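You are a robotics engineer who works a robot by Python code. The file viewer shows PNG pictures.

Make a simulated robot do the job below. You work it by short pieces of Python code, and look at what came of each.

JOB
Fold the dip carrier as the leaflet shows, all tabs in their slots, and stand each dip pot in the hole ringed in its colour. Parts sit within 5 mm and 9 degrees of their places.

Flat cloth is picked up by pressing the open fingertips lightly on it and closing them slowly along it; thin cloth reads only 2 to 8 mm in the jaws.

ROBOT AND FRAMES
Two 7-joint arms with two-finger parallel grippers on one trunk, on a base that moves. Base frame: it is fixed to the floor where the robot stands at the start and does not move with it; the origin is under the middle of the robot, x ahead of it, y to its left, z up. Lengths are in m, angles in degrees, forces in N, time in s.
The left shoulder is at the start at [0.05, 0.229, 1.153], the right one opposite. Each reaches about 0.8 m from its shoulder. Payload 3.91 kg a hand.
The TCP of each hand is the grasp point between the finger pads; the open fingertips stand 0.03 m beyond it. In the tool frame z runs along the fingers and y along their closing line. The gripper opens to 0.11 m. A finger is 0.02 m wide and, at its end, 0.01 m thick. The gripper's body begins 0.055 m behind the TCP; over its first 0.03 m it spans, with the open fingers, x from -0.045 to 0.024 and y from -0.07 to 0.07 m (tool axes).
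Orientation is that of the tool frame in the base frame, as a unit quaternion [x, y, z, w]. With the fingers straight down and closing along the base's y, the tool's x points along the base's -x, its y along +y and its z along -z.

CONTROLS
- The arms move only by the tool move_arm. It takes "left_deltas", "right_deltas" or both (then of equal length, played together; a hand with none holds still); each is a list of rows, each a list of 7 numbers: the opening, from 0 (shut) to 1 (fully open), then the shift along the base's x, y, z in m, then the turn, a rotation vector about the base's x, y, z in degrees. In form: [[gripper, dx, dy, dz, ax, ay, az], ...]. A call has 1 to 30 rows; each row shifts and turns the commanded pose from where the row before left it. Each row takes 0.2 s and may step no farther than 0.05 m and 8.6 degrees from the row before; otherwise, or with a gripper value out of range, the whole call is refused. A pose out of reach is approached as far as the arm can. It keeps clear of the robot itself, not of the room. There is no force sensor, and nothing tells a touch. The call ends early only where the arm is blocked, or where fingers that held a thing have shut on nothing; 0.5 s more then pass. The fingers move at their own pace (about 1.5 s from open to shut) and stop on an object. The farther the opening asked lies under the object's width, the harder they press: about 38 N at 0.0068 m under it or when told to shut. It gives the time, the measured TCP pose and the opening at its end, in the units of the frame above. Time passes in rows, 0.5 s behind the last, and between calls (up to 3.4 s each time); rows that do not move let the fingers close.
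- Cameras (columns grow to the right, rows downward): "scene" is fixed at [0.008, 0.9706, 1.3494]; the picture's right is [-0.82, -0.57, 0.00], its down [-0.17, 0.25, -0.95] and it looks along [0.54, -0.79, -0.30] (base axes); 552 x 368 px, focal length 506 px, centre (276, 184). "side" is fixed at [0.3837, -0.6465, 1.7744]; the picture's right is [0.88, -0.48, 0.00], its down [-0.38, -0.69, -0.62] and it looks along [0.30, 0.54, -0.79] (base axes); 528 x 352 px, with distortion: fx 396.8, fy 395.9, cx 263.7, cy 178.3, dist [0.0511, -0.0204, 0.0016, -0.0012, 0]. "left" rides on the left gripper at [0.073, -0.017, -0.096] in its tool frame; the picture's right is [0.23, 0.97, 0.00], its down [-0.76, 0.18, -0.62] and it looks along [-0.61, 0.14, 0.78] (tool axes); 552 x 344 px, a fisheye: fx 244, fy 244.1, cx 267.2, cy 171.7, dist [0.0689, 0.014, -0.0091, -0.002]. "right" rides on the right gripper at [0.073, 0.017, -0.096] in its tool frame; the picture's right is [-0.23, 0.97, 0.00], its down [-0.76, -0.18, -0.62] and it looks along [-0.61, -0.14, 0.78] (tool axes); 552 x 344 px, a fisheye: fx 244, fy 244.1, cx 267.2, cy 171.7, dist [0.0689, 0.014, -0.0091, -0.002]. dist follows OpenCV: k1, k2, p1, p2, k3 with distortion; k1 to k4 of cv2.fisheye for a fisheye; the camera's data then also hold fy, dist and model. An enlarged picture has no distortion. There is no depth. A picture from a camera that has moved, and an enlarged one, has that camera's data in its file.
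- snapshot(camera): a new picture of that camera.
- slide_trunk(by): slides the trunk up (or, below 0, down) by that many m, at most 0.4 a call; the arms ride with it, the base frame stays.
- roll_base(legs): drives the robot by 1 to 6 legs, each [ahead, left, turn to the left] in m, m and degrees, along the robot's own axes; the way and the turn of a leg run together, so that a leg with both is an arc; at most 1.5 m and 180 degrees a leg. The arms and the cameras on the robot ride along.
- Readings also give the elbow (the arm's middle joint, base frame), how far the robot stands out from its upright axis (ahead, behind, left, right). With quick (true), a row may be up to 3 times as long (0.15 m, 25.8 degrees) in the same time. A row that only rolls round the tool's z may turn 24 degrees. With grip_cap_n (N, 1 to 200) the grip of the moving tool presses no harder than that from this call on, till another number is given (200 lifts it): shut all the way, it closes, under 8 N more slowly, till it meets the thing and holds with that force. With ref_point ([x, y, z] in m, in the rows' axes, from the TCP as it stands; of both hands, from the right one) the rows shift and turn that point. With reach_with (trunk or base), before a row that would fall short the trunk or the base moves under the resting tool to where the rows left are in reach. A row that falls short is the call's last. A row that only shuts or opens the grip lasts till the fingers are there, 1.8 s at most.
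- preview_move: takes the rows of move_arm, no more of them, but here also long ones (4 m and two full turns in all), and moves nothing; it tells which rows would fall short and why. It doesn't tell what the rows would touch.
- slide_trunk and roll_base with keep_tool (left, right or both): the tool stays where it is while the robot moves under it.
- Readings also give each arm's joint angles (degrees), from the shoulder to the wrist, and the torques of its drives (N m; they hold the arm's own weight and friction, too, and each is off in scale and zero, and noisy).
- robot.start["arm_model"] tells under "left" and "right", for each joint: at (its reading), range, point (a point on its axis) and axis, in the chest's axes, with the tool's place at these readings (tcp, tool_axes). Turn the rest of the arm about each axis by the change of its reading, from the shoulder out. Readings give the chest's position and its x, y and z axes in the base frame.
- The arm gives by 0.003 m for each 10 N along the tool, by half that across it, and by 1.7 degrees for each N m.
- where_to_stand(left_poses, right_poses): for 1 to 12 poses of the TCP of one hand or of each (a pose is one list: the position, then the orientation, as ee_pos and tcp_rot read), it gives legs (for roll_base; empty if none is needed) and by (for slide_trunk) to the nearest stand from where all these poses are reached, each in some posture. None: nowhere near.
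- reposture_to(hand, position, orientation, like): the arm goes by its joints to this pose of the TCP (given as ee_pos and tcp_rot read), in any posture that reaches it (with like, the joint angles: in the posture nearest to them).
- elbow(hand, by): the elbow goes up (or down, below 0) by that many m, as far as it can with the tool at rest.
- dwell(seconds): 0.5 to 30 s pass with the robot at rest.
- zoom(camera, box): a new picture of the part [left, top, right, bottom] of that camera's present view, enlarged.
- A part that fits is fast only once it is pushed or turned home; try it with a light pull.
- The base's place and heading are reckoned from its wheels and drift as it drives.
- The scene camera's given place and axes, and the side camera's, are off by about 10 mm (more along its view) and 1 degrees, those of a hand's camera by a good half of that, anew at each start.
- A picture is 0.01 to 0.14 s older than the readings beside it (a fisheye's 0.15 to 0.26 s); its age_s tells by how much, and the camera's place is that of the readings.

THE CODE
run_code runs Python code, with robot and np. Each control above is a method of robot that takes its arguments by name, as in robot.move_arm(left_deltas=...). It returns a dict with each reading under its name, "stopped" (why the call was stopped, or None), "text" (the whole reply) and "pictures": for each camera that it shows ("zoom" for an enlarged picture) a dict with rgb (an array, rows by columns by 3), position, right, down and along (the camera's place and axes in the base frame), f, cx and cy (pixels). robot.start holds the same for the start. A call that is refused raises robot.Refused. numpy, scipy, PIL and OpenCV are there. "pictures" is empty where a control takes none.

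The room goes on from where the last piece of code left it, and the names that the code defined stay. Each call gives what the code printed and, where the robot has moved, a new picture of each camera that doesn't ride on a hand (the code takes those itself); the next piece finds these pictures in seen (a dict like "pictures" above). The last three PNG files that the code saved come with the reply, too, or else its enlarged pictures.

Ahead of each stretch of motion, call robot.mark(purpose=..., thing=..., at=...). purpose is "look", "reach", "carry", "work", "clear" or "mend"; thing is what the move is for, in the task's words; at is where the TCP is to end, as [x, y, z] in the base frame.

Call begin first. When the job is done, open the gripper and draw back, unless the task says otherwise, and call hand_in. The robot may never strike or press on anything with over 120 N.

Request:
begin()

```text
The code runs in /workdir/runs/start0.
time: 0.0
left_ee_pos: [0.3983, 0.1239, 1.1983]
left_tcp_rot: [-0.001, 1.0, 0.0, 0.0]
left_grip_width: 0.1099
left_joint angles: [112.0, 32.4, -74.1, 97.5, -66.0, 113.6, -107.0]
left_joint torques: [11.78, 0.39, 4.69, -1.05, -0.12, -0.09, 0.03]
left_elbow: [0.2989, 0.3798, 1.2606]
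right_ee_pos: [0.3792, -0.2953, 1.1566]
right_tcp_rot: [0.0, 1.0, 0.0, 0.001]
right_grip_width: 0.11
right_joint angles: [-19.1, 128.2, 37.2, 108.7, -52.1, 89.4, -142.6]
right_joint torques: [7.9, 5.84, 4.39, -2.93, 0.06, -0.02, -0.04]
right_elbow: [0.1325, -0.4636, 1.3382]
trunk travel left (down, up): [-0.373, 0.13]
robot x, y, heading: [-0.0021, 0.001, -0.1]
stands out: [0.443, 0.295, 0.446, 0.54]
chest position: [0.0012, 0.0006, 1.1529]
chest axes: [[1.0, 0.0, 0.0], [0.0, 1.0, 0.0], [0.0, 0.0, 1.0]]
at 0 s; pictures: scene, side
```

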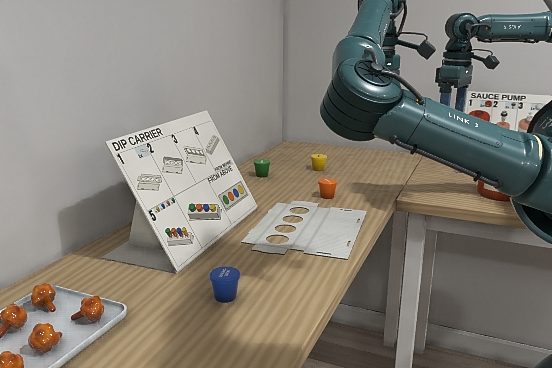

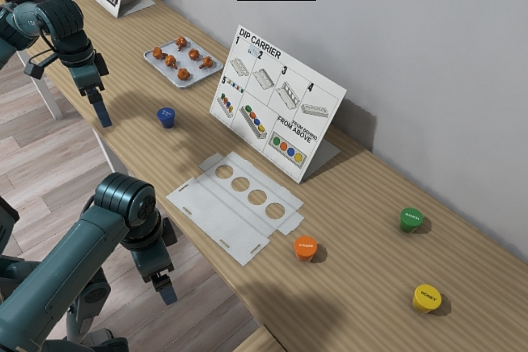

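```python
from PIL import Image
import cv2
def save(p,name,scale=1):
    im=Image.fromarray(p['rgb'])
    if scale!=1: im=im.resize((int(im.width*scale),int(im.height*scale)),Image.LANCZOS)
    im.save(name)
print(robot.start.keys())
print({k:(v if k!='rgb' else v.shape) for k,v in robot.start['pictures']['side'].items()})
r=robot.zoom(camera='scene',box=[95,100,275,280]); z=r['pictures']['zoom']; print({k:(v if k!='rgb' else v.shape) for k,v in z.items()}); save(z,'a.png')
r=robot.zoom(camera='side',box=[195,15,365,190]); save(r['pictures']['zoom'],'b.png')
r=robot.zoom(camera='side',box=[155,135,325,275]); save(r['pictures']['zoom'],'c.png')
print(robot.start['arm_model'])
```

```text
dict_keys(['stopped', 'text', 'time', 'left_ee_pos', 'left_tcp_rot', 'left_grip_width', 'left_joint angles', 'left_joint torques', 'left_elbow', 'right_ee_pos', 'right_tcp_rot', 'right_grip_width', 'right_joint angles', 'right_joint torques', 'right_elbow', 'trunk travel left (down, up)', 'robot x, y, heading', 'stands out', 'chest position', 'chest axes', 'pictures', 'arm_model'])
{'position': array([ 0.3837, -0.6465,  1.7744]), 'right': array([ 0.8765, -0.4815,  0.    ]), 'down': array([-0.378 , -0.688 , -0.6195]), 'along': array([ 0.2983,  0.543 , -0.785 ]), 'f': 396.8, 'cx': 263.7, 'cy': 178.3, 'fy': 395.9, 'dist': array([ 0.0511, -0.0204,  0.0016, -0.0012,  0.    ]), 'model': 'radial', 'age_s': 0.111, 'rgb': (352, 528, 3)}
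{'position': array([0.008 , 0.9706, 1.3494]), 'right': array([-0.8243, -0.5662,  0.    ]), 'down': array([-0.1718,  0.2501, -0.9529]), 'along': array([ 0.5395, -0.7854, -0.3034]), 'f': 1033.5, 'cx': 462.0, 'cy': 171.7, 'age_s': 0.111, 'rgb': (368, 552, 3)}
{'left': {'at': [112.01, 32.35, -74.11, 97.5, -66.04, 113.64, -107.04], 'range': [[-66.0, 170.0], [-23.0, 147.0], [-147.0, 147.0], [2.0, 144.0], [-164.0, 164.0], [-115.0, 115.0], [-172.0, 172.0]], 'point': [[0.05, 0.1646, 0.0], [0.05, 0.229, 0.0], [0.1228, 0.2788, 0.0294], [0.3003, 0.3786, 0.1071], [0.3426, 0.3031, 0.1531], [0.3976, 0.1245, 0.235], [0.3976, 0.1245, 0.18]], 'axis': [[0.0, -1.0, 0.0], [-0.3747, 0.0, 0.9271], [-0.7832, -0.5352, -0.3165], [0.4962, -0.2313, -0.8368], [-0.2692, 0.8753, -0.4016], [0.9558, 0.294, 0.0002], [-0.0003, 0.0006, 1.0]], 'slides': [False, False, False, False, False, False, False], 'tcp': [0.3976, 0.1244, 0.045], 'tool_axes': [[-1.0, -0.0011, -0.0003], [-0.0011, 1.0, -0.0006], [0.0003, -0.0006, -1.0]]}, 'right': {'at': [-19.08, 128.25, 37.16, 108.74, -52.14, 89.39, -142.61], 'range': [[-66.0, 170.0], [-23.0, 147.0], [-147.0, 147.0], [2.0, 144.0], [-164.0, 164.0], [-115.0, 115.0], [-172.0, 172.0]], 'point': [[0.05, -0.1646, 0.0], [0.05, -0.229, 0.0], [0.0688, -0.302, 0.0544], [0.1309, -0.465, 0.1851], [0.2169, -0.4192, 0.1964], [0.3791, -0.2955, 0.1944], [0.3791, -0.2955, 0.1394]], 'axis': [[0.0, -1.0, 0.0], [-0.945, 0.0, 0.3269], [0.2024, -0.7854, 0.585], [-0.3663, 0.4933, 0.789], [0.7951, 0.6065, -0.0101], [-0.6065, 0.7951, -0.0008], [0.0009, -0.0004, -1.0]], 'slides': [False, False, False, False, False, False, False], 'tcp': [0.3793, -0.2956, 0.0044], 'tool_axes': [[-1.0, 0.0009, -0.0009], [0.0009, 1.0, -0.0004], [0.0009, -0.0004, -1.0]]}}
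at 0 s; pictures: a.png, b.png, c.png
```

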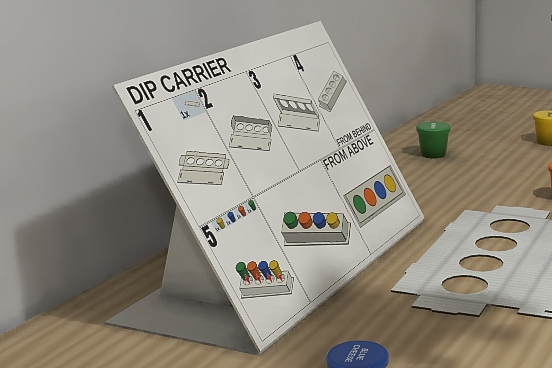

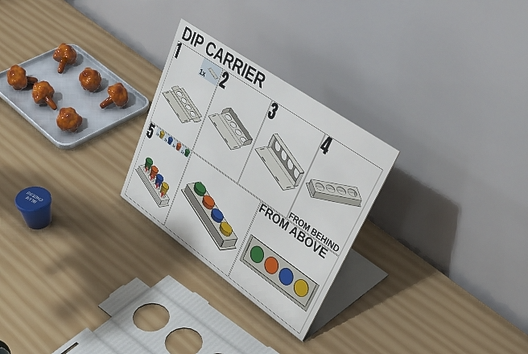

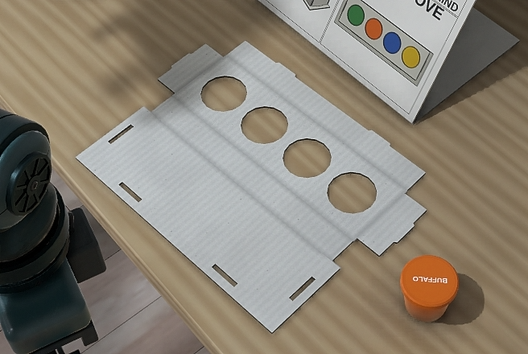

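```python
def zoom(cam,box,name=None,scale=1):
    z=robot.zoom(camera=cam,box=box)['pictures']['zoom']
    if name: save(z,name,scale)
    return z
def mosaic(cam,box,nx,ny,name):
    l,t,r,b=box
    rows=[]
    for j in range(ny):
        row=[]
        for i in range(nx):
            z=zoom(cam,[l+(r-l)*i/nx,t+(b-t)*j/ny,l+(r-l)*(i+1)/nx,t+(b-t)*(j+1)/ny])
            row.append(z['rgb'])
        rows.append(np.hstack(row))
    im=np.vstack(rows); Image.fromarray(im).save(name); return im
im=mosaic('scene',[100,105,268,273],2,3,'a.png'); print(im.shape)
im=mosaic('side',[195,20,363,188],2,3,'b.png')
```

```text
(1104, 1104, 3)
at 0 s; pictures: a.png, b.png
```

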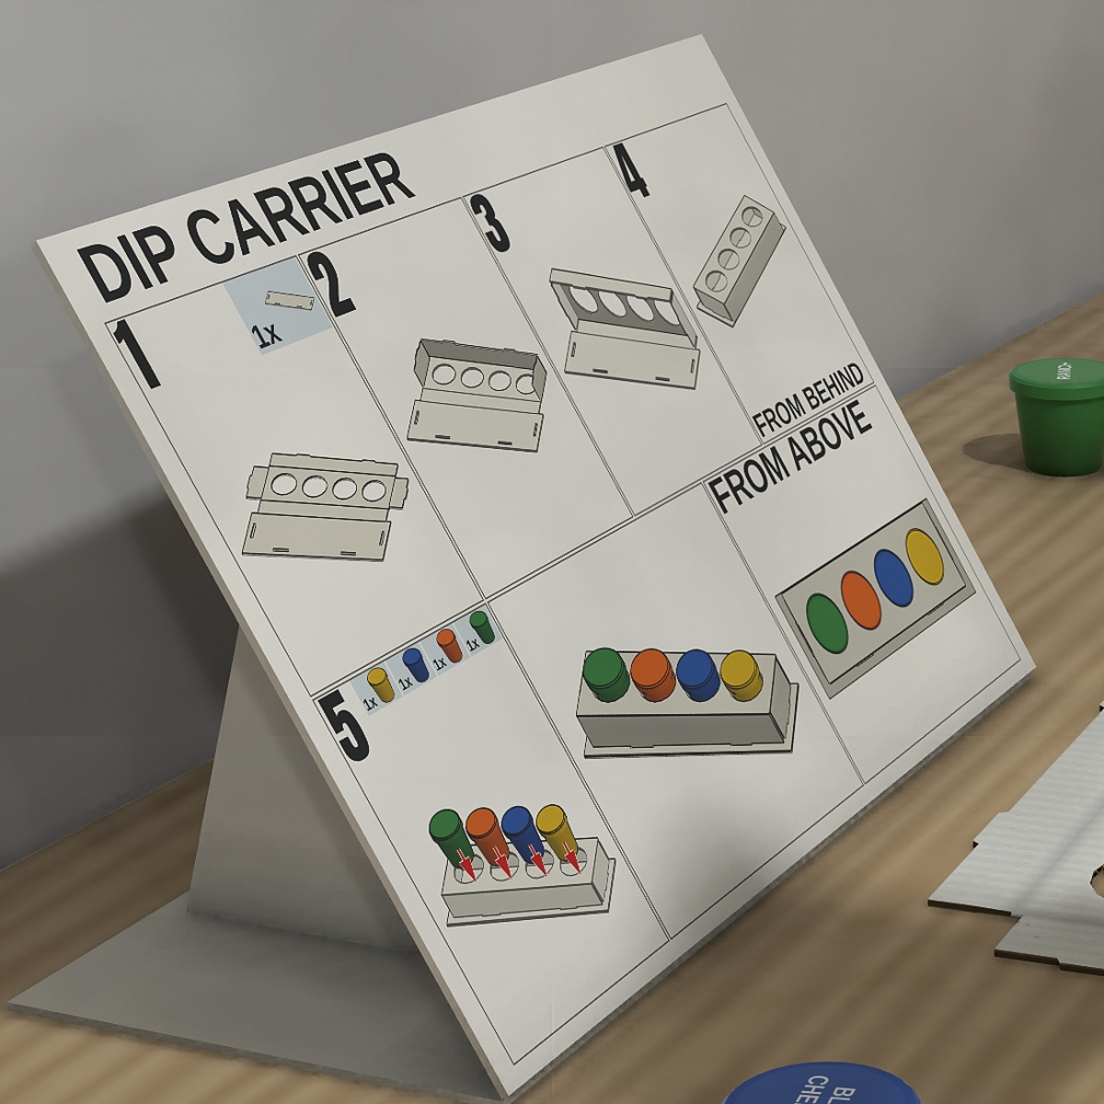

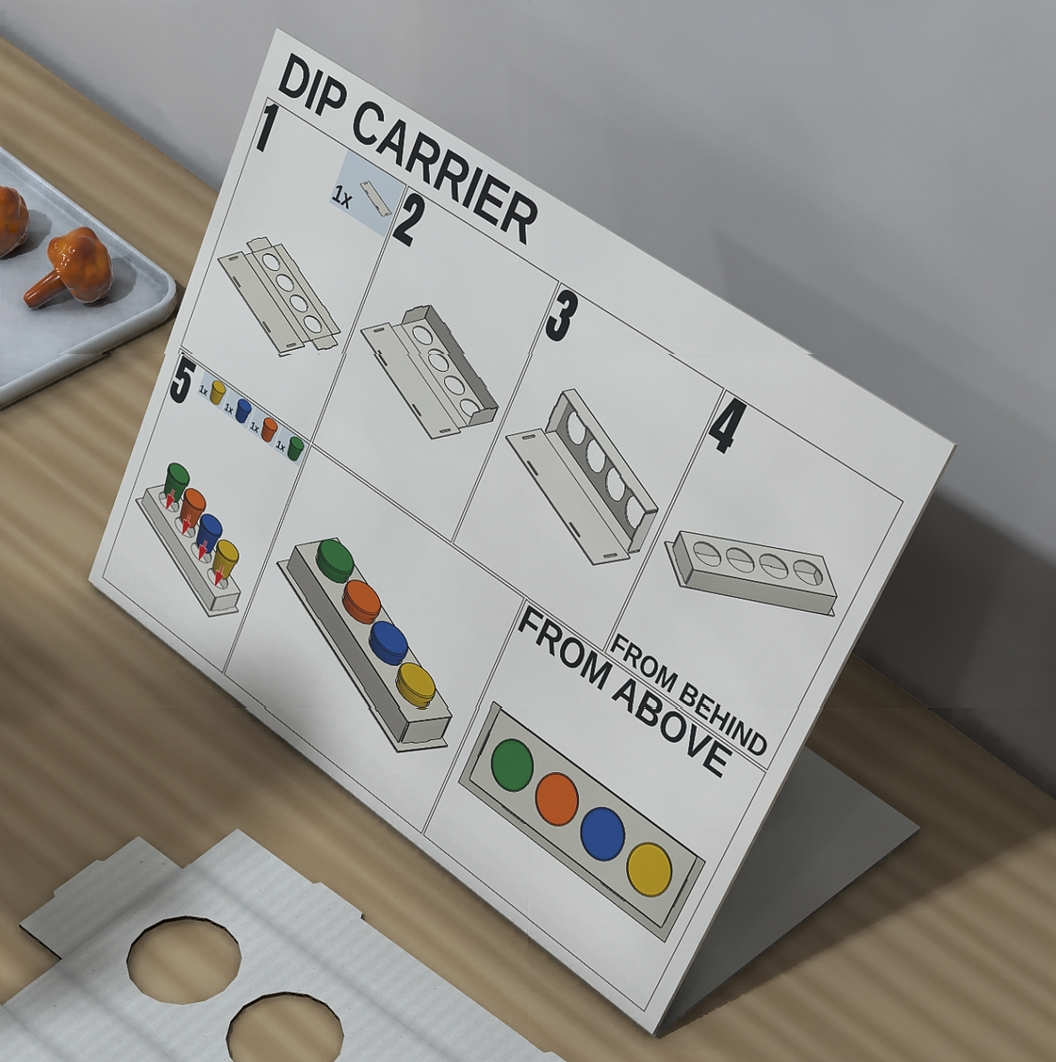

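```python
im=mosaic('scene',[230,185,374,281],2,2,'a.png'); print(im.shape)
im=mosaic('side',[155,140,320,278],2,2,'b.png')
L=robot.snapshot(camera='left')['pictures']['left']; R=robot.snapshot(camera='right')['pictures']['right']
Image.fromarray(np.vstack([L['rgb'],R['rgb']])).resize((1104,1376),Image.LANCZOS).save('c.png')
print({k:(v if k!='rgb' else v.shape) for k,v in L.items()})
```

```text
(736, 1104, 3)
{'position': array([0.3251, 0.1063, 1.2943]), 'right': array([-2.286e-01,  9.735e-01, -5.000e-04]), 'down': array([0.7604, 0.1789, 0.6244]), 'along': array([ 0.6079,  0.1423, -0.7811]), 'f': 244.0, 'cx': 267.2, 'cy': 171.7, 'fy': 244.1, 'dist': array([ 0.0689,  0.014 , -0.0091, -0.002 ]), 'model': 'fisheye', 'age_s': 0.196, 'rgb': (344, 552, 3)}
at 0 s; pictures: a.png, b.png, c.png
```

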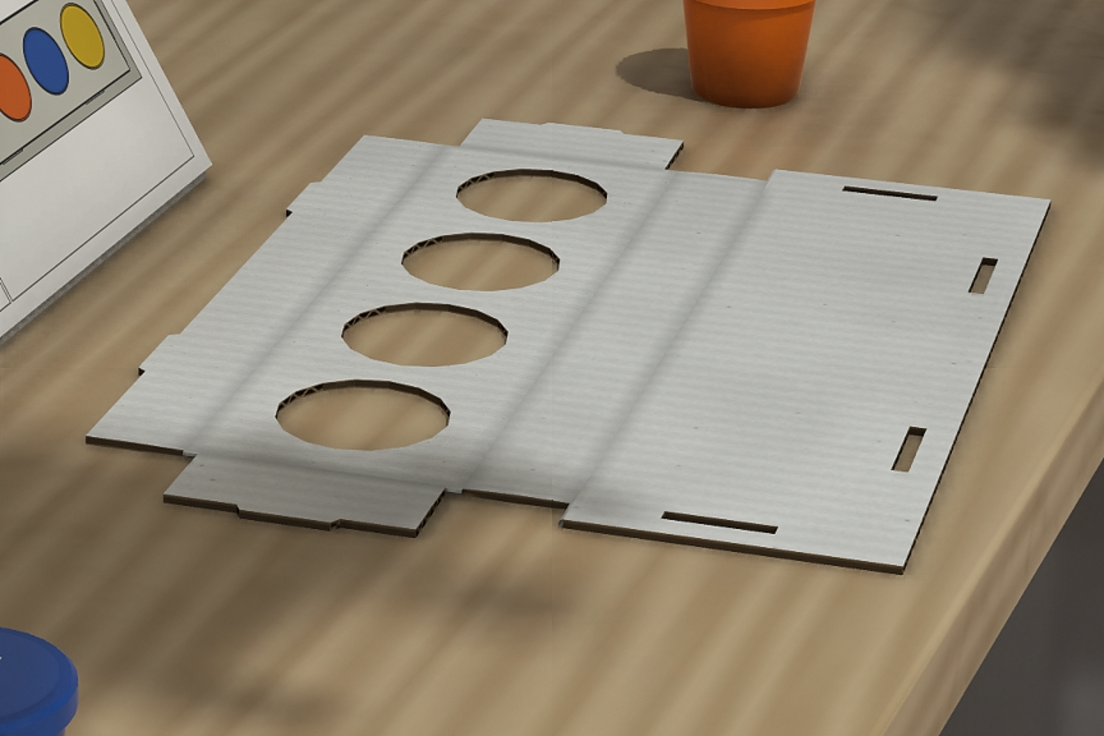

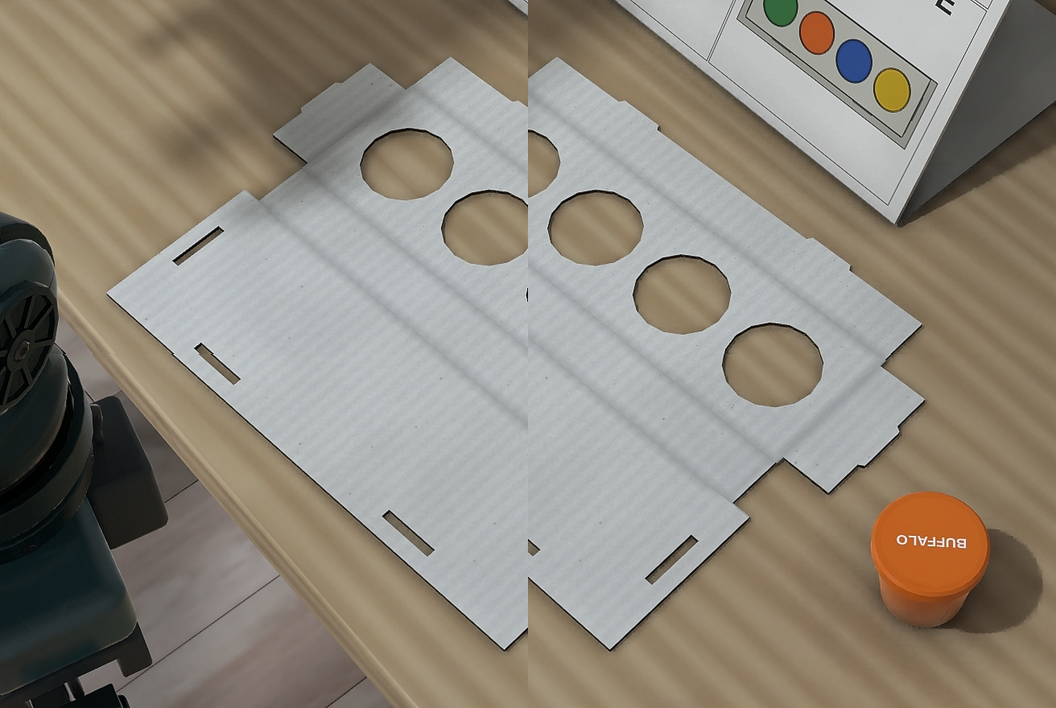

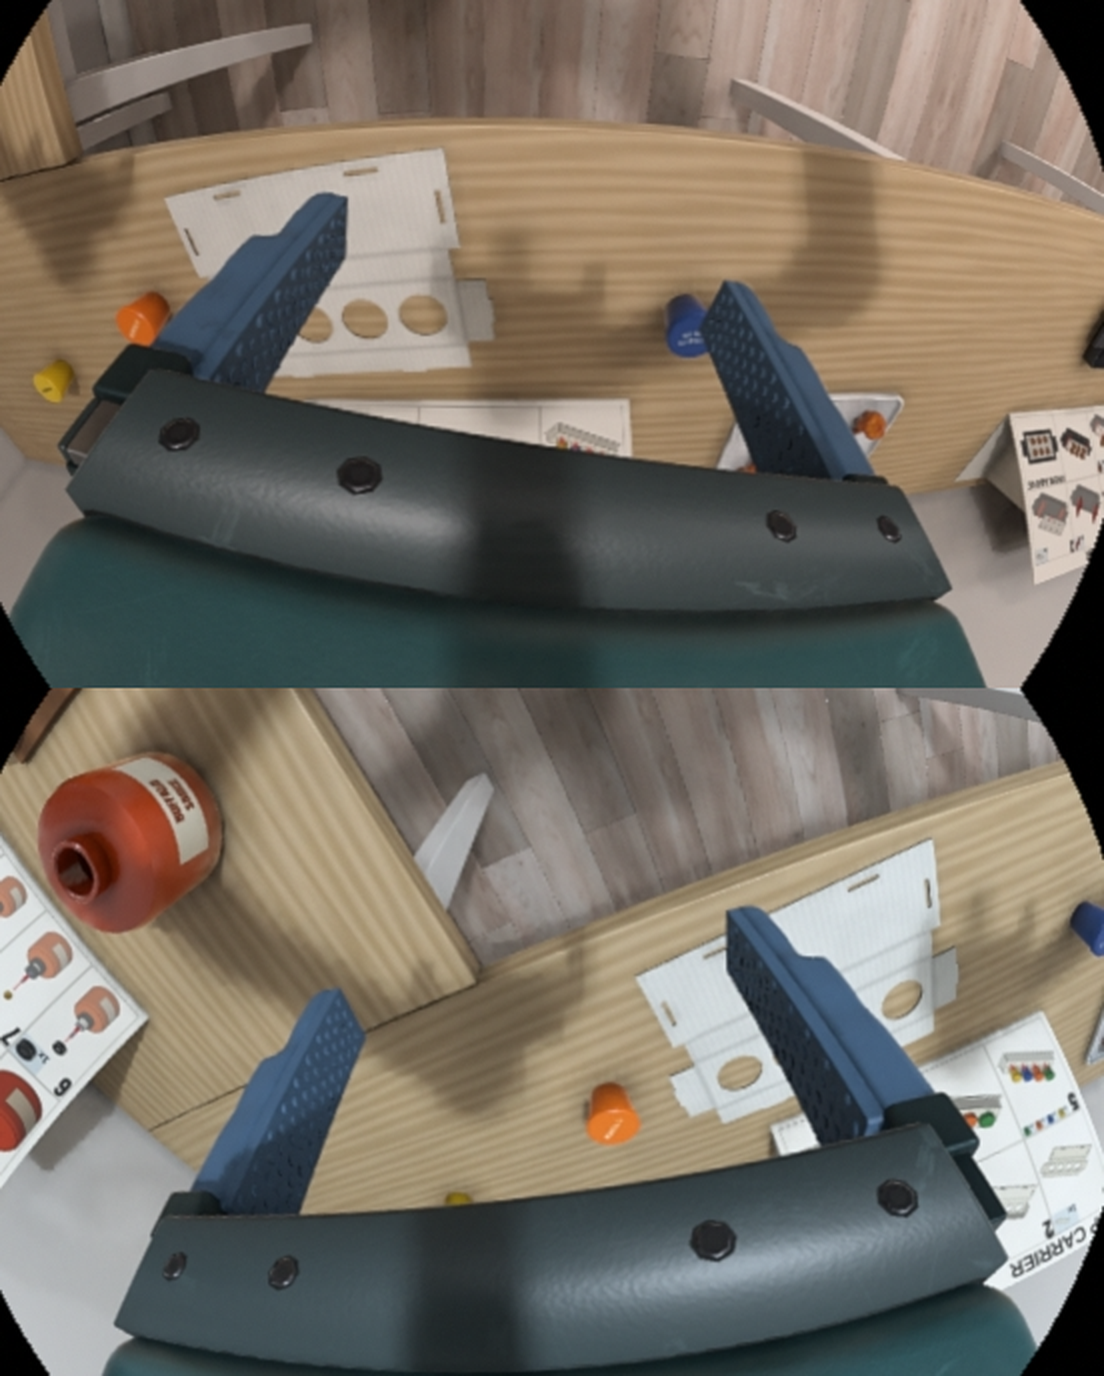

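```python
from scipy.spatial.transform import Rotation as Rot
from scipy.optimize import least_squares
def camR(p): return np.array([p['right'],p['down'],p['along']])
def ray(p,u,v):
    fx=p['f']; fy=p.get('fy',fx)
    if 'dist' in p and p.get('dist') is not None:
        K=np.array([[fx,0,p['cx']],[0,fy,p['cy']],[0,0,1.]])
        pt=np.array([[[u,v]]],float)
        if p['model']=='fisheye': x,y=cv2.fisheye.undistortPoints(pt,K,np.array(p['dist'],float))[0,0]
        else: x,y=cv2.undistortPoints(pt,K,np.array(p['dist'],float))[0,0]
    else: x=(u-p['cx'])/fx; y=(v-p['cy'])/fy
    d=camR(p).T@np.array([x,y,1.]); return np.array(p['position'],float),d/np.linalg.norm(d)
def proj(p,P):
    P=np.atleast_2d(np.array(P,float)); c=(P-p['position'])@camR(p).T
    fx=p['f']; fy=p.get('fy',fx)
    if 'dist' in p and p.get('dist') is not None:
        K=np.array([[fx,0,p['cx']],[0,fy,p['cy']],[0,0,1.]])
        if p['model']=='fisheye':
            r=np.hypot(c[:,0],c[:,1]); th=np.arctan2(r,c[:,2]); k=p['dist']
            td=th*(1+k[0]*th**2+k[1]*th**4+k[2]*th**6+k[3]*th**8)
            return np.c_[fx*td*c[:,0]/r+p['cx'],fy*td*c[:,1]/r+p['cy']]
        return cv2.projectPoints(c,np.zeros(3),np.zeros(3),K,np.array(p['dist'],float))[0][:,0]
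    return np.c_[fx*c[:,0]/c[:,2]+p['cx'],fy*c[:,1]/c[:,2]+p['cy']]
def onz(p,u,v,z):
    o,d=ray(p,u,v); return o+d*(z-o[2])/d[2]
def tri(obs):
    A=np.zeros((3,3));b=np.zeros(3);rs=[]
    for p,u,v in obs:
        o,d=ray(p,u,v);M=np.eye(3)-np.outer(d,d);A+=M;b+=M@o;rs.append((o,M))
    X=np.linalg.solve(A,b);return X,[np.linalg.norm(M@(X-o)) for o,M in rs]
def bigzoom(cam,box,nx,ny,ov=0.15):
    # stitched undistorted picture, a pinhole with the same axes
    l,t,r,b=box; zs=[]
    w=(r-l)/nx;h=(b-t)/ny
    W0,H0={'scene':(552,368),'side':(528,352)}.get(cam,(552,344))
    for j in range(ny):
        for i in range(nx):
            zs.append(zoom(cam,[max(0,l+w*(i-ov/2)),max(0,t+h*(j-ov/2)),min(W0,l+w*(i+1+ov/2)),min(H0,t+h*(j+1+ov/2))]))
    f=max(z['f'] for z in zs); R0=camR(zs[len(zs)//2])
    def K(z): return np.array([[z['f'],0,z['cx']],[0,z.get('fy',z['f']),z['cy']],[0,0,1.]])
    pts=[]
    for z in zs:
        H=np.diag([f,f,1])@R0@camR(z).T@np.linalg.inv(K(z)); hh,ww=z['rgb'].shape[:2]
        q=H@np.array([[0,ww,ww,0],[0,0,hh,hh],[1,1,1,1.]]); pts.append((q[:2]/q[2]).T)
    pts=np.vstack(pts); mn=np.floor(pts.min(0)); mx=np.ceil(pts.max(0)); W,Hh=(mx-mn).astype(int)
    K0=np.array([[f,0,-mn[0]],[0,f,-mn[1]],[0,0,1]]); out=np.zeros((Hh,W,3),np.uint8)
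    for z in zs:
        H=K0@R0@camR(z).T@np.linalg.inv(K(z))
        w_=cv2.warpPerspective(z['rgb'],H,(W,Hh),flags=cv2.INTER_CUBIC)
        m=np.zeros(z['rgb'].shape[:2],np.uint8);m[3:-3,3:-3]=255
        m=cv2.warpPerspective(m,H,(W,Hh),flags=cv2.INTER_NEAREST)>0
        out[m]=w_[m]
    z=zs[len(zs)//2]
    return dict(rgb=out,position=z['position'],right=z['right'],down=z['down'],along=z['along'],f=f,cx=-mn[0],cy=-mn[1],cam=cam)
Zs=bigzoom('scene',[230,185,374,281],2,2); save(Zs,'a.png')
Zd=bigzoom('side',[160,145,310,270],2,3); save(Zd,'b.png')
z=zoom('left',[70,60,260,195],'c.png',2); print({k:(v if k!='rgb' else v.shape) for k,v in z.items()})
ZL=z
print(Zs['rgb'].shape,Zd['rgb'].shape)
```

```text
{'position': array([0.3251, 0.1063, 1.2943]), 'right': array([-2.286e-01,  9.735e-01, -5.000e-04]), 'down': array([0.7604, 0.1789, 0.6244]), 'along': array([ 0.6079,  0.1423, -0.7811]), 'f': 541.1, 'cx': 567.9, 'cy': 405.4, 'age_s': 0.196, 'rgb': (552, 552, 3)}
(689, 1033, 3) (870, 992, 3)
at 0 s; pictures: a.png, b.png, c.png
```

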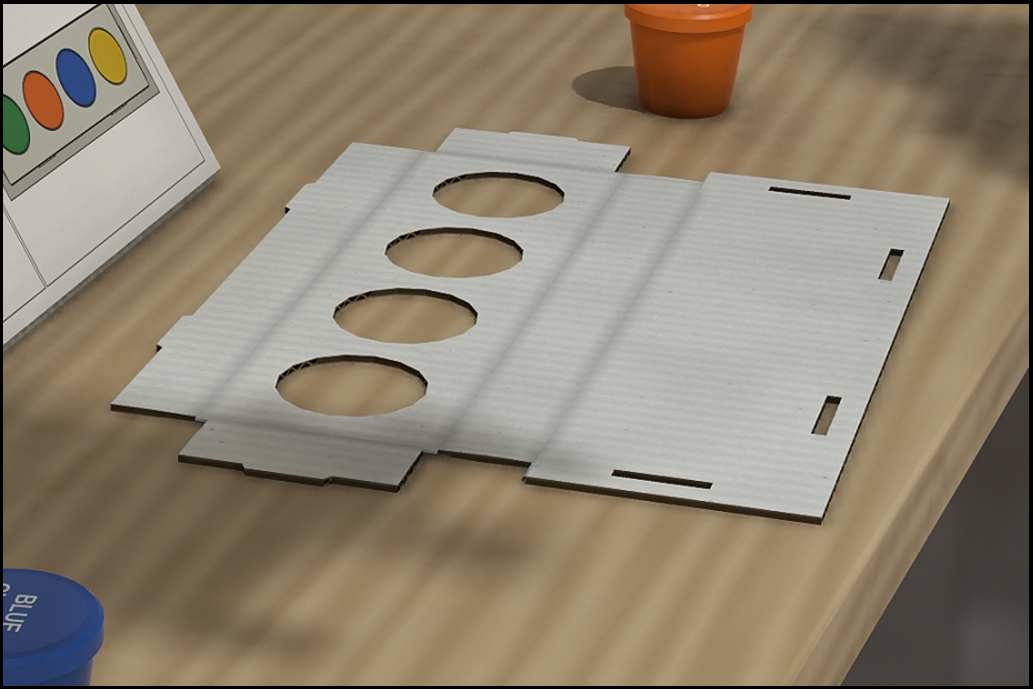

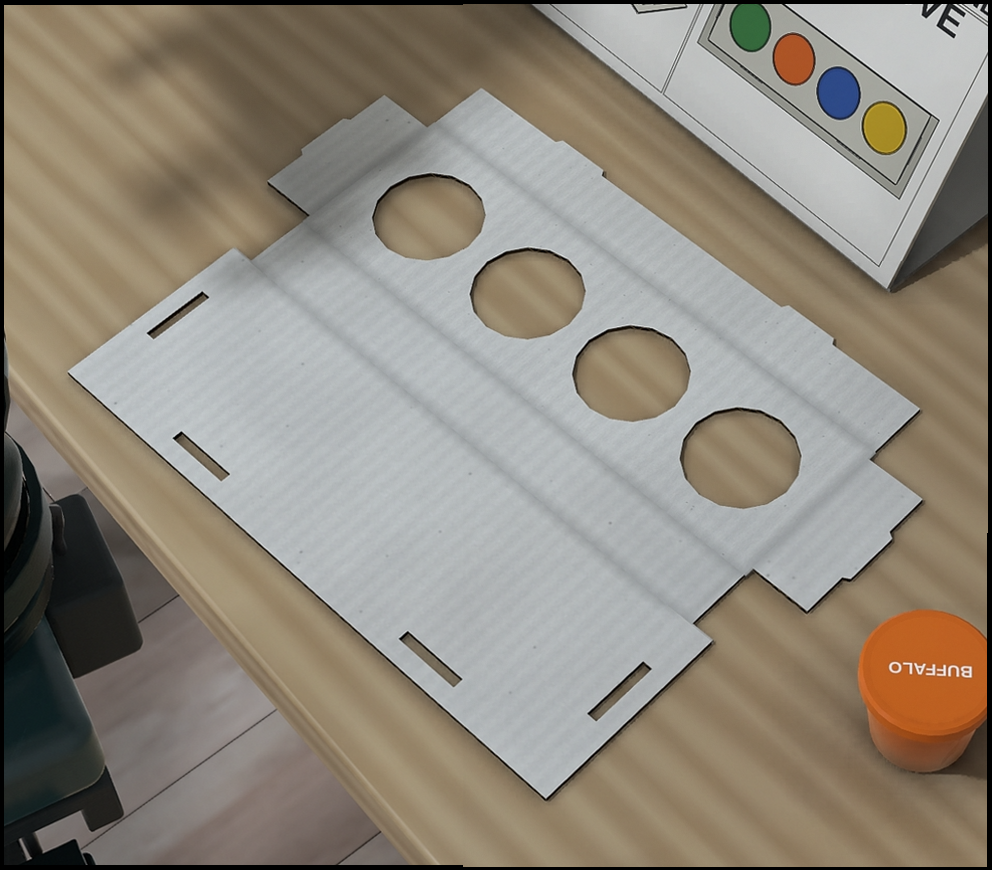

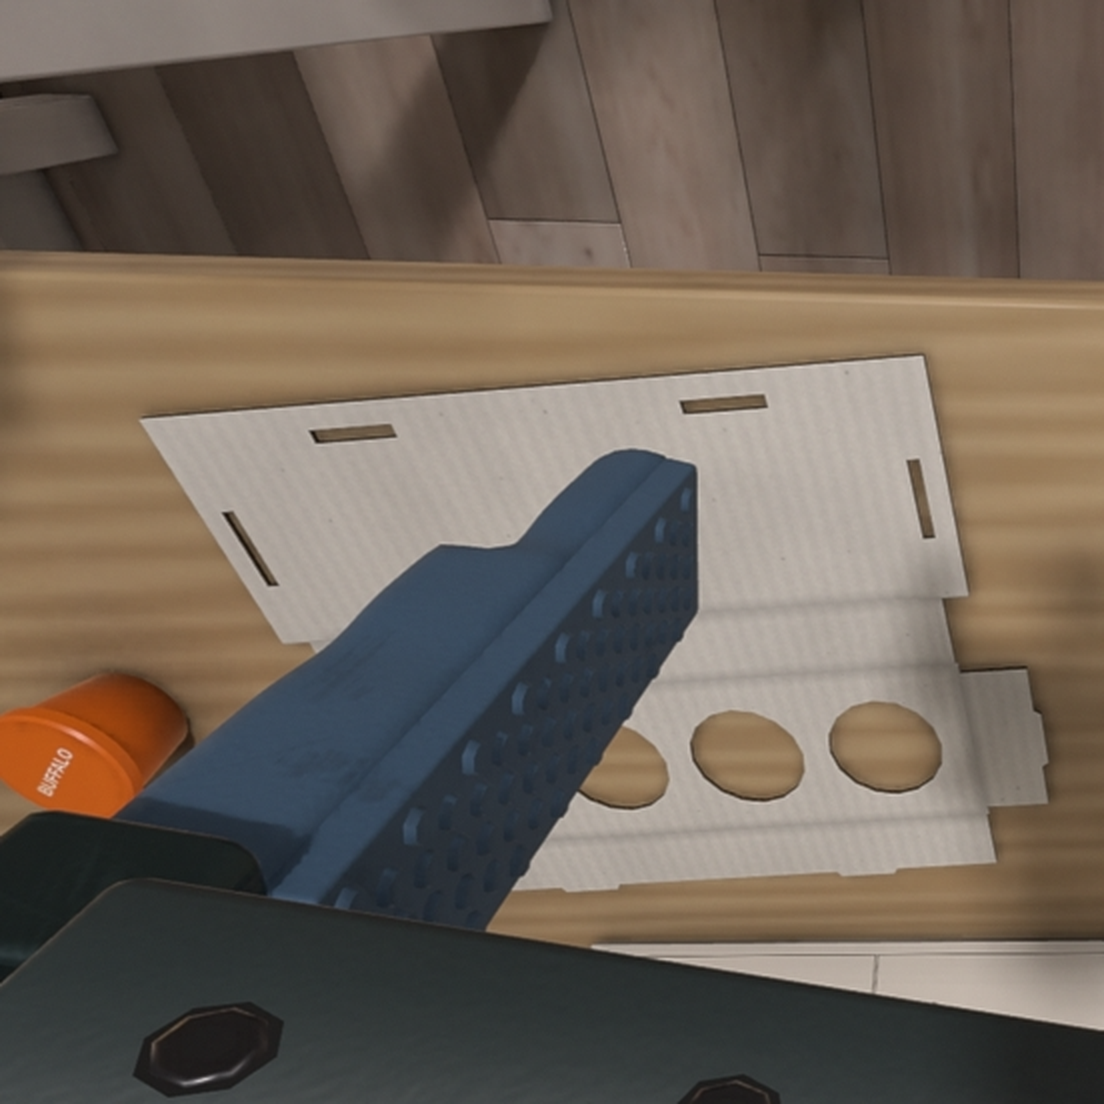

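```python
ZR=zoom('right',[285,60,485,235],'a.png',2)
sc={'A':(821,517),'B':(949,198),'C':(711,173),'D':(525,477),'E':(111,404),'F':(352,143),'G':(179,455),'H':(397,485),'I':(456,128),'J':(629,147)}
sd={'A':(68,372),'B':(546,797),'C':(712,641),'D':(234,248),'E':(482,88),'F':(919,409),'G':(385,95),'H':(268,180),'I':(922,499),'J':(807,610)}
for k in sc:
    X,e=tri([(Zs,*sc[k]),(Zd,*sd[k])]);print(k,X.round(4),np.round(e,4))
```

```text
A [0.451  0.0572 0.8602] [0.005 0.005]
B [ 0.5445 -0.2381  0.8607] [0.0077 0.0077]
C [ 0.6387 -0.2088  0.8614] [0.0073 0.0073]
D [0.5459 0.087  0.861 ] [0.0048 0.0048]
E [0.6948 0.121  0.8626] [0.0041 0.0041]
F [ 0.7798 -0.151   0.8631] [0.006 0.006]
G [0.6502 0.1405 0.8622] [0.0042 0.0042]
H [0.5768 0.1177 0.8618] [0.0045 0.0045]
I [ 0.7544 -0.1926  0.8632] [0.0067 0.0067]
J [ 0.6816 -0.2155  0.8622] [0.007 0.007]
at 0 s; pictures: a.png
```

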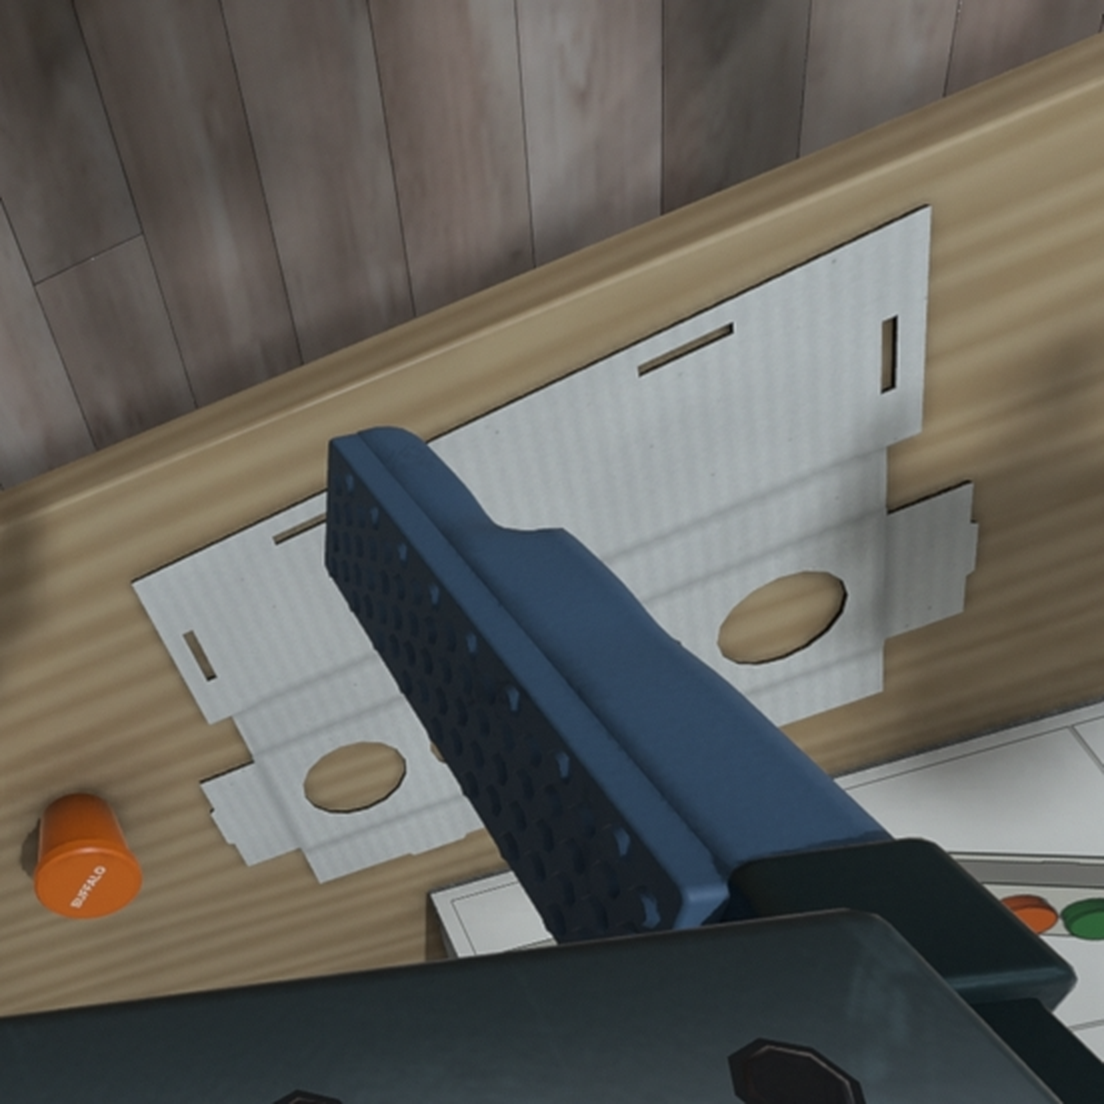

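```python
fl1=zoom('left',[130,85,200,155]); fl2=zoom('left',[335,125,405,195])
fr1=zoom('right',[130,135,200,205]); fr2=zoom('right',[345,95,415,165])
Image.fromarray(np.vstack([np.hstack([fl1['rgb'],fl2['rgb']]),np.hstack([fr1['rgb'],fr2['rgb']])])).save('a.png')
s1=zoom('side',[55,75,145,135]); s2=zoom('side',[115,255,205,315])
Image.fromarray(np.vstack([s1['rgb'],s2['rgb']])).resize((1056,1408),Image.LANCZOS).save('b.png')
s3=zoom('scene',[410,55,502,117],'c.png',2)
```

```text
at 0 s; pictures: a.png, b.png, c.png
```

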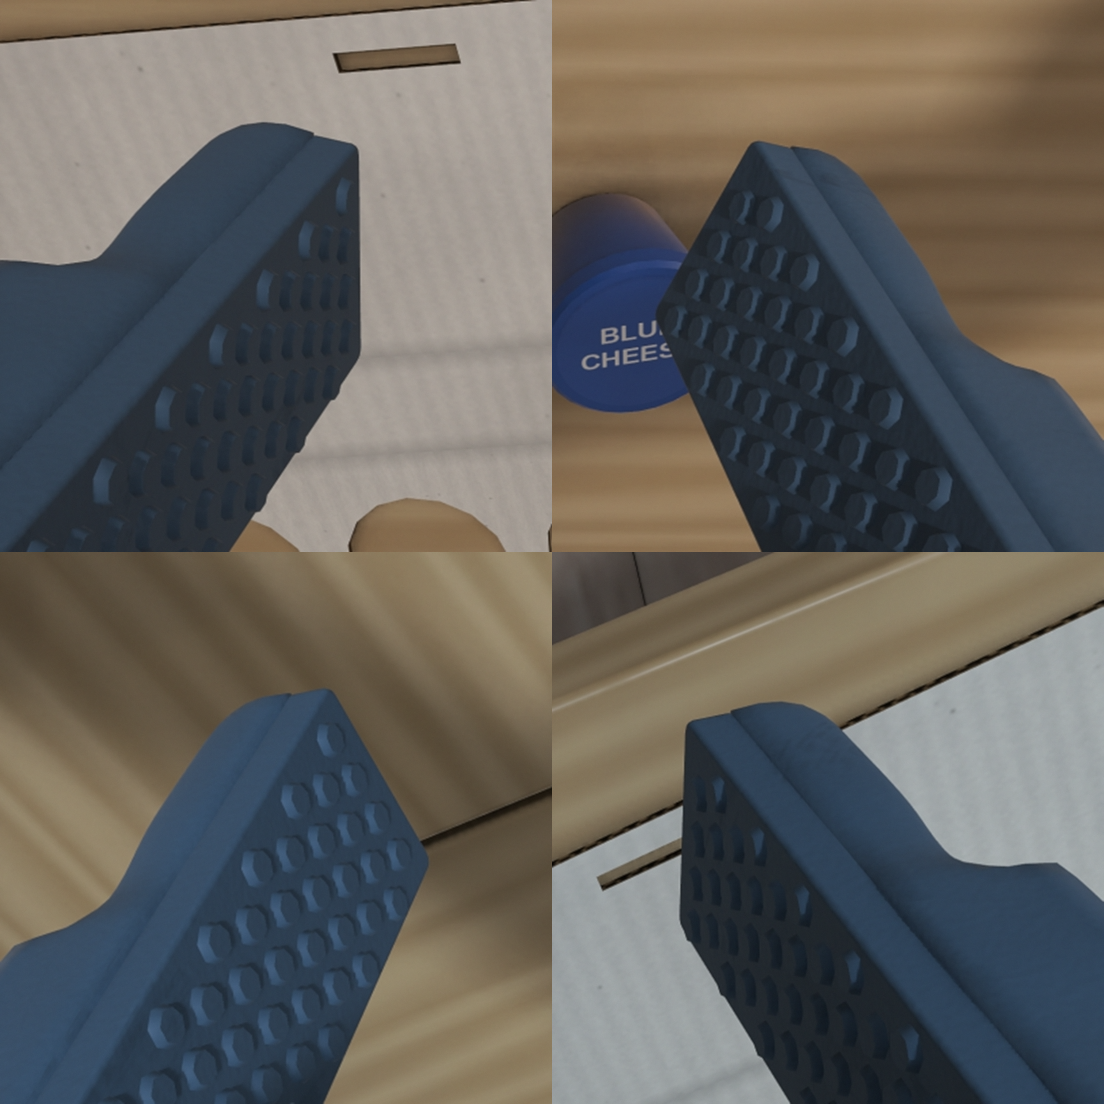

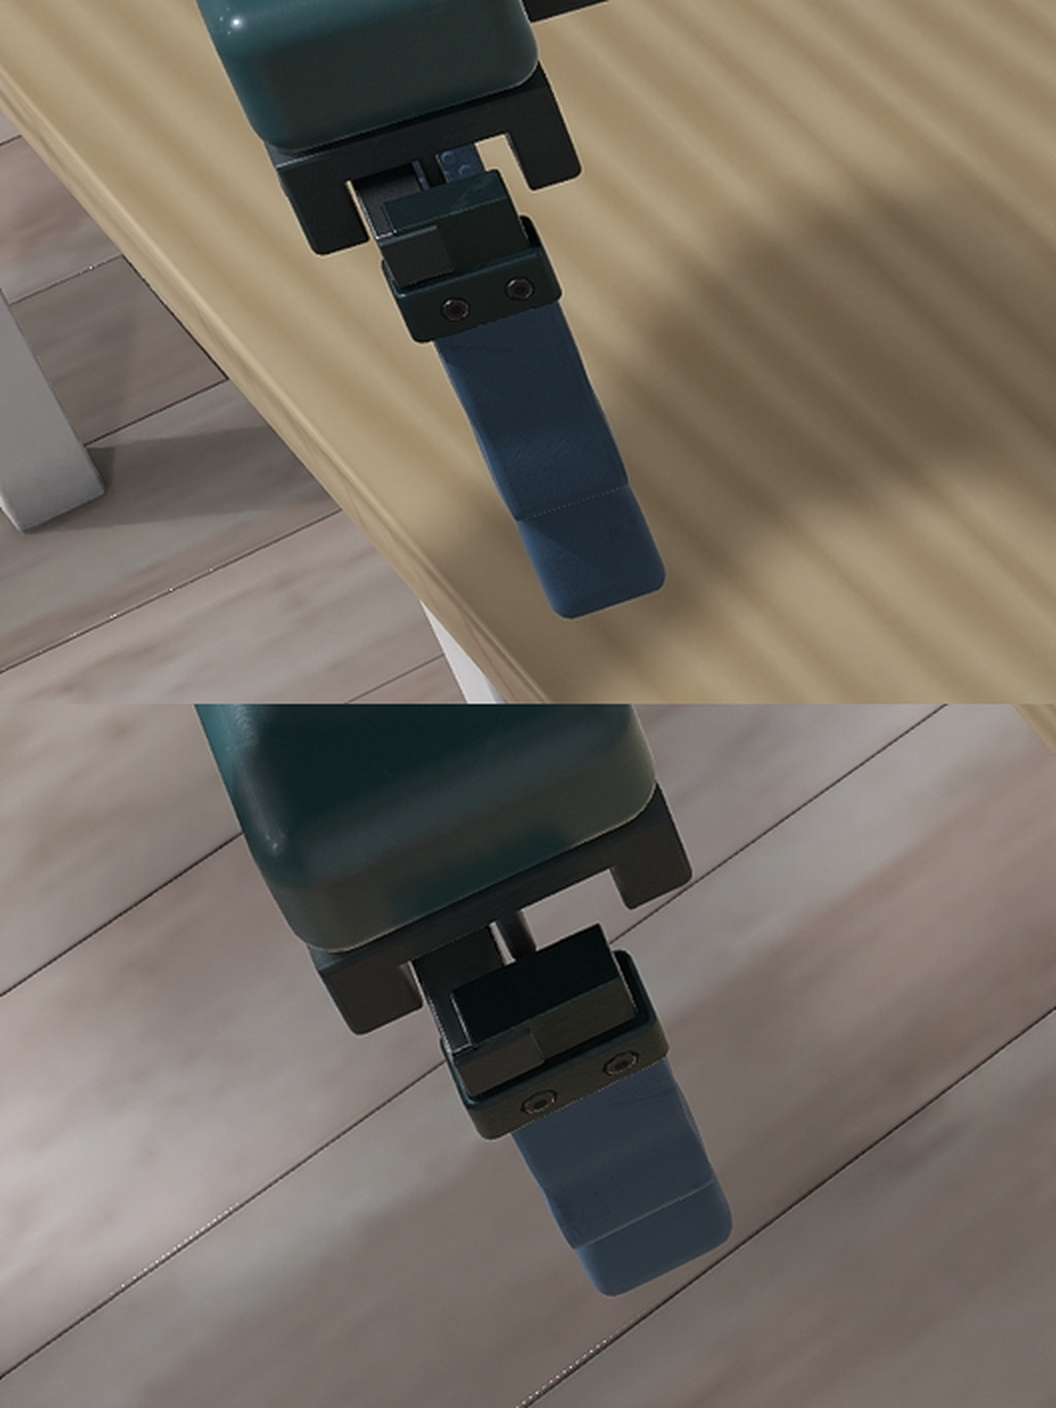

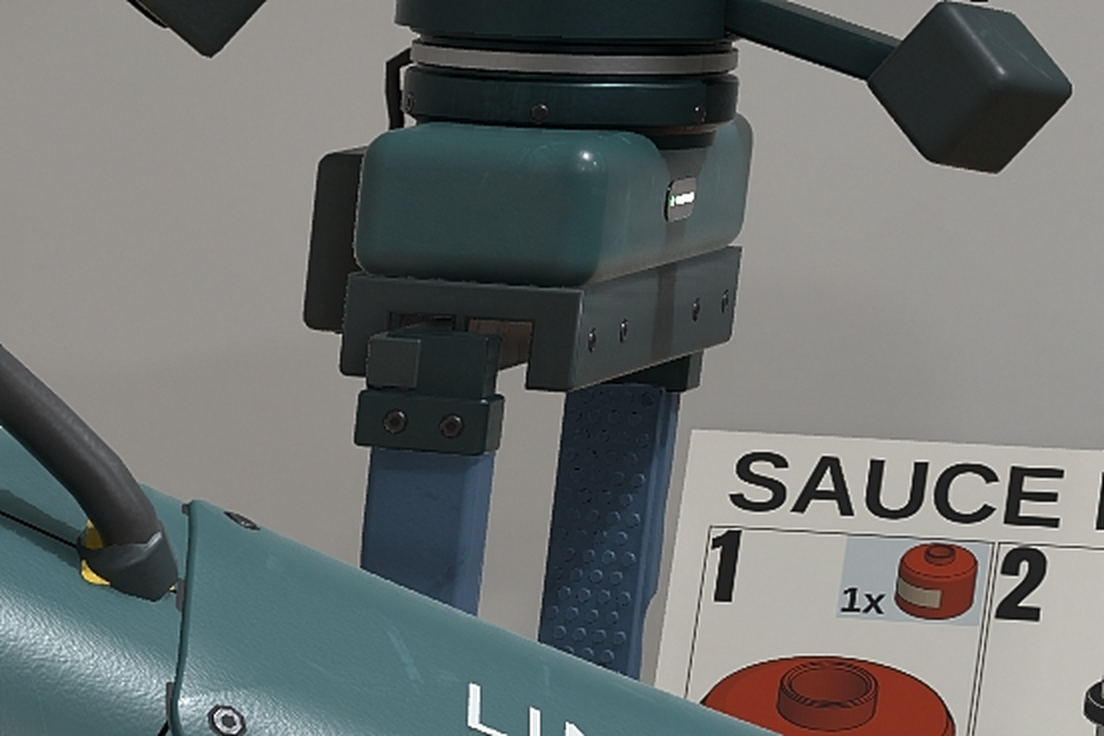

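```python
S0=robot.start
def pose(r,h): return np.array(r[h+'_ee_pos'],float),Rot.from_quat(r[h+'_tcp_rot'])
COR={c:np.zeros(6) for c in ['scene','side','left','right']}
def fix(p,cam,c=None):
    c=COR[cam] if c is None else c
    R=camR(p); q=dict(p); q['position']=np.array(p['position'])+R.T@c[:3]
    R2=Rot.from_rotvec(c[3:]).as_matrix()@R
    q['right'],q['down'],q['along']=R2; return q
lf={'A':(924,355),'B':(140,417),'C':(283,643),'D':(969,596),'E':(997,861),'G':(1048,803),'H':(1026,668)}
rt={'A':(930,205),'B':(132,582),'C':(210,724),'D':(922,431),'E':(882,690),'F':(322,883),'G':(963,611),'H':(972,482),'I':(249,866),'J':(200,783)}
half=lambda uv:((uv[0]+.5)/2-.5,(uv[1]+.5)/2-.5)
names=list('ABCDEFGHIJ')
obsW=[('scene',Zs,k,sc[k]) for k in sc]+[('side',Zd,k,sd[k]) for k in sd]+[('left',ZL,k,half(lf[k])) for k in lf]+[('right',ZR,k,half(rt[k])) for k in rt]
PL,PR=pose(S0,'left'),pose(S0,'right')
# tool observations: cam, pic, pose, kind, sx, sy, halfopen, uv
obsT=[('left',fl1,PL,'tip',1,-1,.055,(358,146)),('left',fl1,PL,'tip',-1,-1,.055,(360,360)),('left',fl2,PL,'tip',1,1,.055,(203,140)),('left',fl2,PL,'tip',-1,1,.055,(105,312)),
('right',fr1,PR,'tip',1,-1,.055,(330,136)),('right',fr1,PR,'tip',-1,-1,.055,(429,306)),('right',fr2,PR,'tip',1,1,.055,(135,170)),('right',fr2,PR,'tip',-1,1,.055,(128,372)),
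('side',s1,PL,'scr',1,-1,.055,half((455,309))),('side',s1,PL,'scr',-1,-1,.055,half((519,288))),('side',s2,PR,'scr',1,-1,.055,half((540,399))),('side',s2,PR,'scr',-1,-1,.055,half((621,361))),
('scene',s3,PR,'scr',-1,1,.055,half((394,421))),('scene',s3,PR,'scr',1,1,.055,half((451,425)))]
cams=['scene','side','left','right']
def BA(zprior=None):
    def unpack(x):
        C={c:x[6*i:6*i+6] for i,c in enumerate(cams)}; z=x[24]; g=x[25:31]; P={k:np.r_[x[31+2*i:33+2*i],z] for i,k in enumerate(names)}
        return C,z,g,P
    def res(x):
        C,z,g,P=unpack(x); r=[]
        for c,p,k,uv in obsW: r+=list((proj(fix(p,c,C[c]),P[k])[0]-uv)/(1.0 if c in('scene','side') else 0.7))
        for c,p,(t,R),kind,sx,sy,ho,uv in obsT:
            q=[sx*g[0],sy*(ho+g[1]),g[2]] if kind=='tip' else [sx*g[3],sy*(ho+g[4]),g[5]]
            r+=list((proj(fix(p,c,C[c]),t+R.apply(q))[0]-uv)/2.5)
        for c in cams:
            s=1 if c in('scene','side') else .6
            r+=list(C[c][:3]/(np.array([.007,.007,.012])*s))+list(C[c][3:]/(np.radians(.7)*s))
        r+=[(g[0]-.01)/.001,g[1]/.0005,(g[2]-.03)/.001,(g[3]-.006)/.01,(g[4]-.015)/.01,(g[5]+.045)/.02]
        if zprior: r.append((z-zprior)/.0005)
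        return np.array(r)
    x0=np.r_[np.zeros(24),.86,.01,0,.03,.006,.015,-.045,np.ravel([tri([(Zs,*sc[k]),(Zd,*sd[k])])[0][:2] for k in names])]
    s=least_squares(res,x0,x_scale=.001); C,z,g,P=unpack(s.x)
    sd_=np.sqrt(np.diag(np.linalg.inv(s.jac.T@s.jac)))
    print('cost',s.cost,len(s.fun),'z',z,sd_[24],'xy sd',sd_[31:33],'g',g.round(4))
    for c in cams: print(c,(C[c][:3]*1000).round(1),np.degrees(C[c][3:]).round(2)); COR[c]=C[c]
    return P,z,s
P,zb,s=BA()
for k in P: print(k,P[k].round(4))
print(s.fun.round(1))
```

```text
cost 15.063645913143517 132 z 0.8592439848032355 0.002073498473414241 xy sd [0.00113436 0.00067197] g [ 0.0095  0.0001  0.0298  0.0055  0.0169 -0.0476]
scene [-4.6 -2.4  2.7] [-0.04  0.78  0.54]
side [ 7.7 -1.8 -7.2] [-0.02 -0.29  0.13]
left [-1.5  3.1  8.3] [-0.37 -0.35  0.28]
right [ 3.1 -5.   9.8] [-0.05 -0.02  0.21]
A [0.467  0.0564 0.8592]
B [ 0.5634 -0.2402  0.8592]
C [ 0.6588 -0.2094  0.8592]
D [0.5625 0.0878 0.8592]
E [0.7128 0.1238 0.8592]
F [ 0.8016 -0.1499  0.8592]
G [0.6676 0.1428 0.8592]
H [0.5935 0.1186 0.8592]
I [ 0.7762 -0.1921  0.8592]
J [ 0.7023 -0.2161  0.8592]
[ 0.  -0.   0.1  0.4 -0.6 -0.9 -0.3 -0.4  0.2  0.3  0.4  0.1 -0.2 -0.1
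  0.2  0.3 -0.4  0.3  0.5  0.1  0.  -0.4 -0.4  0.9 -0.2 -0.2 -0.1 -0.4
 -0.3 -0.1  0.2 -0.8 -0.2  0.1  0.4  0.8  0.1  0.2  0.2  0.  -0.5 -0.1
  0.   0.8 -0.1 -0.6  0.3 -1.  -0.3  0.5  0.2 -0.5  0.4  0.5  0.2 -0.1
  0.5  0.4 -0.4 -0.6 -0.4  0.1  0.1  0.5 -0.6 -0.6 -0.3  0.1  0.5  0.3
 -0.3 -0.7  0.7  0.7 -0.1  0.7  0.1 -1.   0.1 -0.2 -0.1  0.6 -0.1  0.
  0.4  1.1 -0.4 -0.5  0.1 -0.7  0.2 -0.   0.2  0.1  0.1  0.1  0.1 -0.2
  0.2 -0.1  0.  -0.  -0.7 -0.3  0.2 -0.1  1.1  0.8  1.1 -0.3 -0.6 -0.
 -0.4  0.2 -0.4  0.7  1.2 -0.9 -0.8  0.7  0.7 -1.2  1.4 -0.1 -0.   0.5
 -0.5  0.2 -0.2 -0.1  0.2 -0.1]
at 0 s; pictures: none, as the robot has not moved
```

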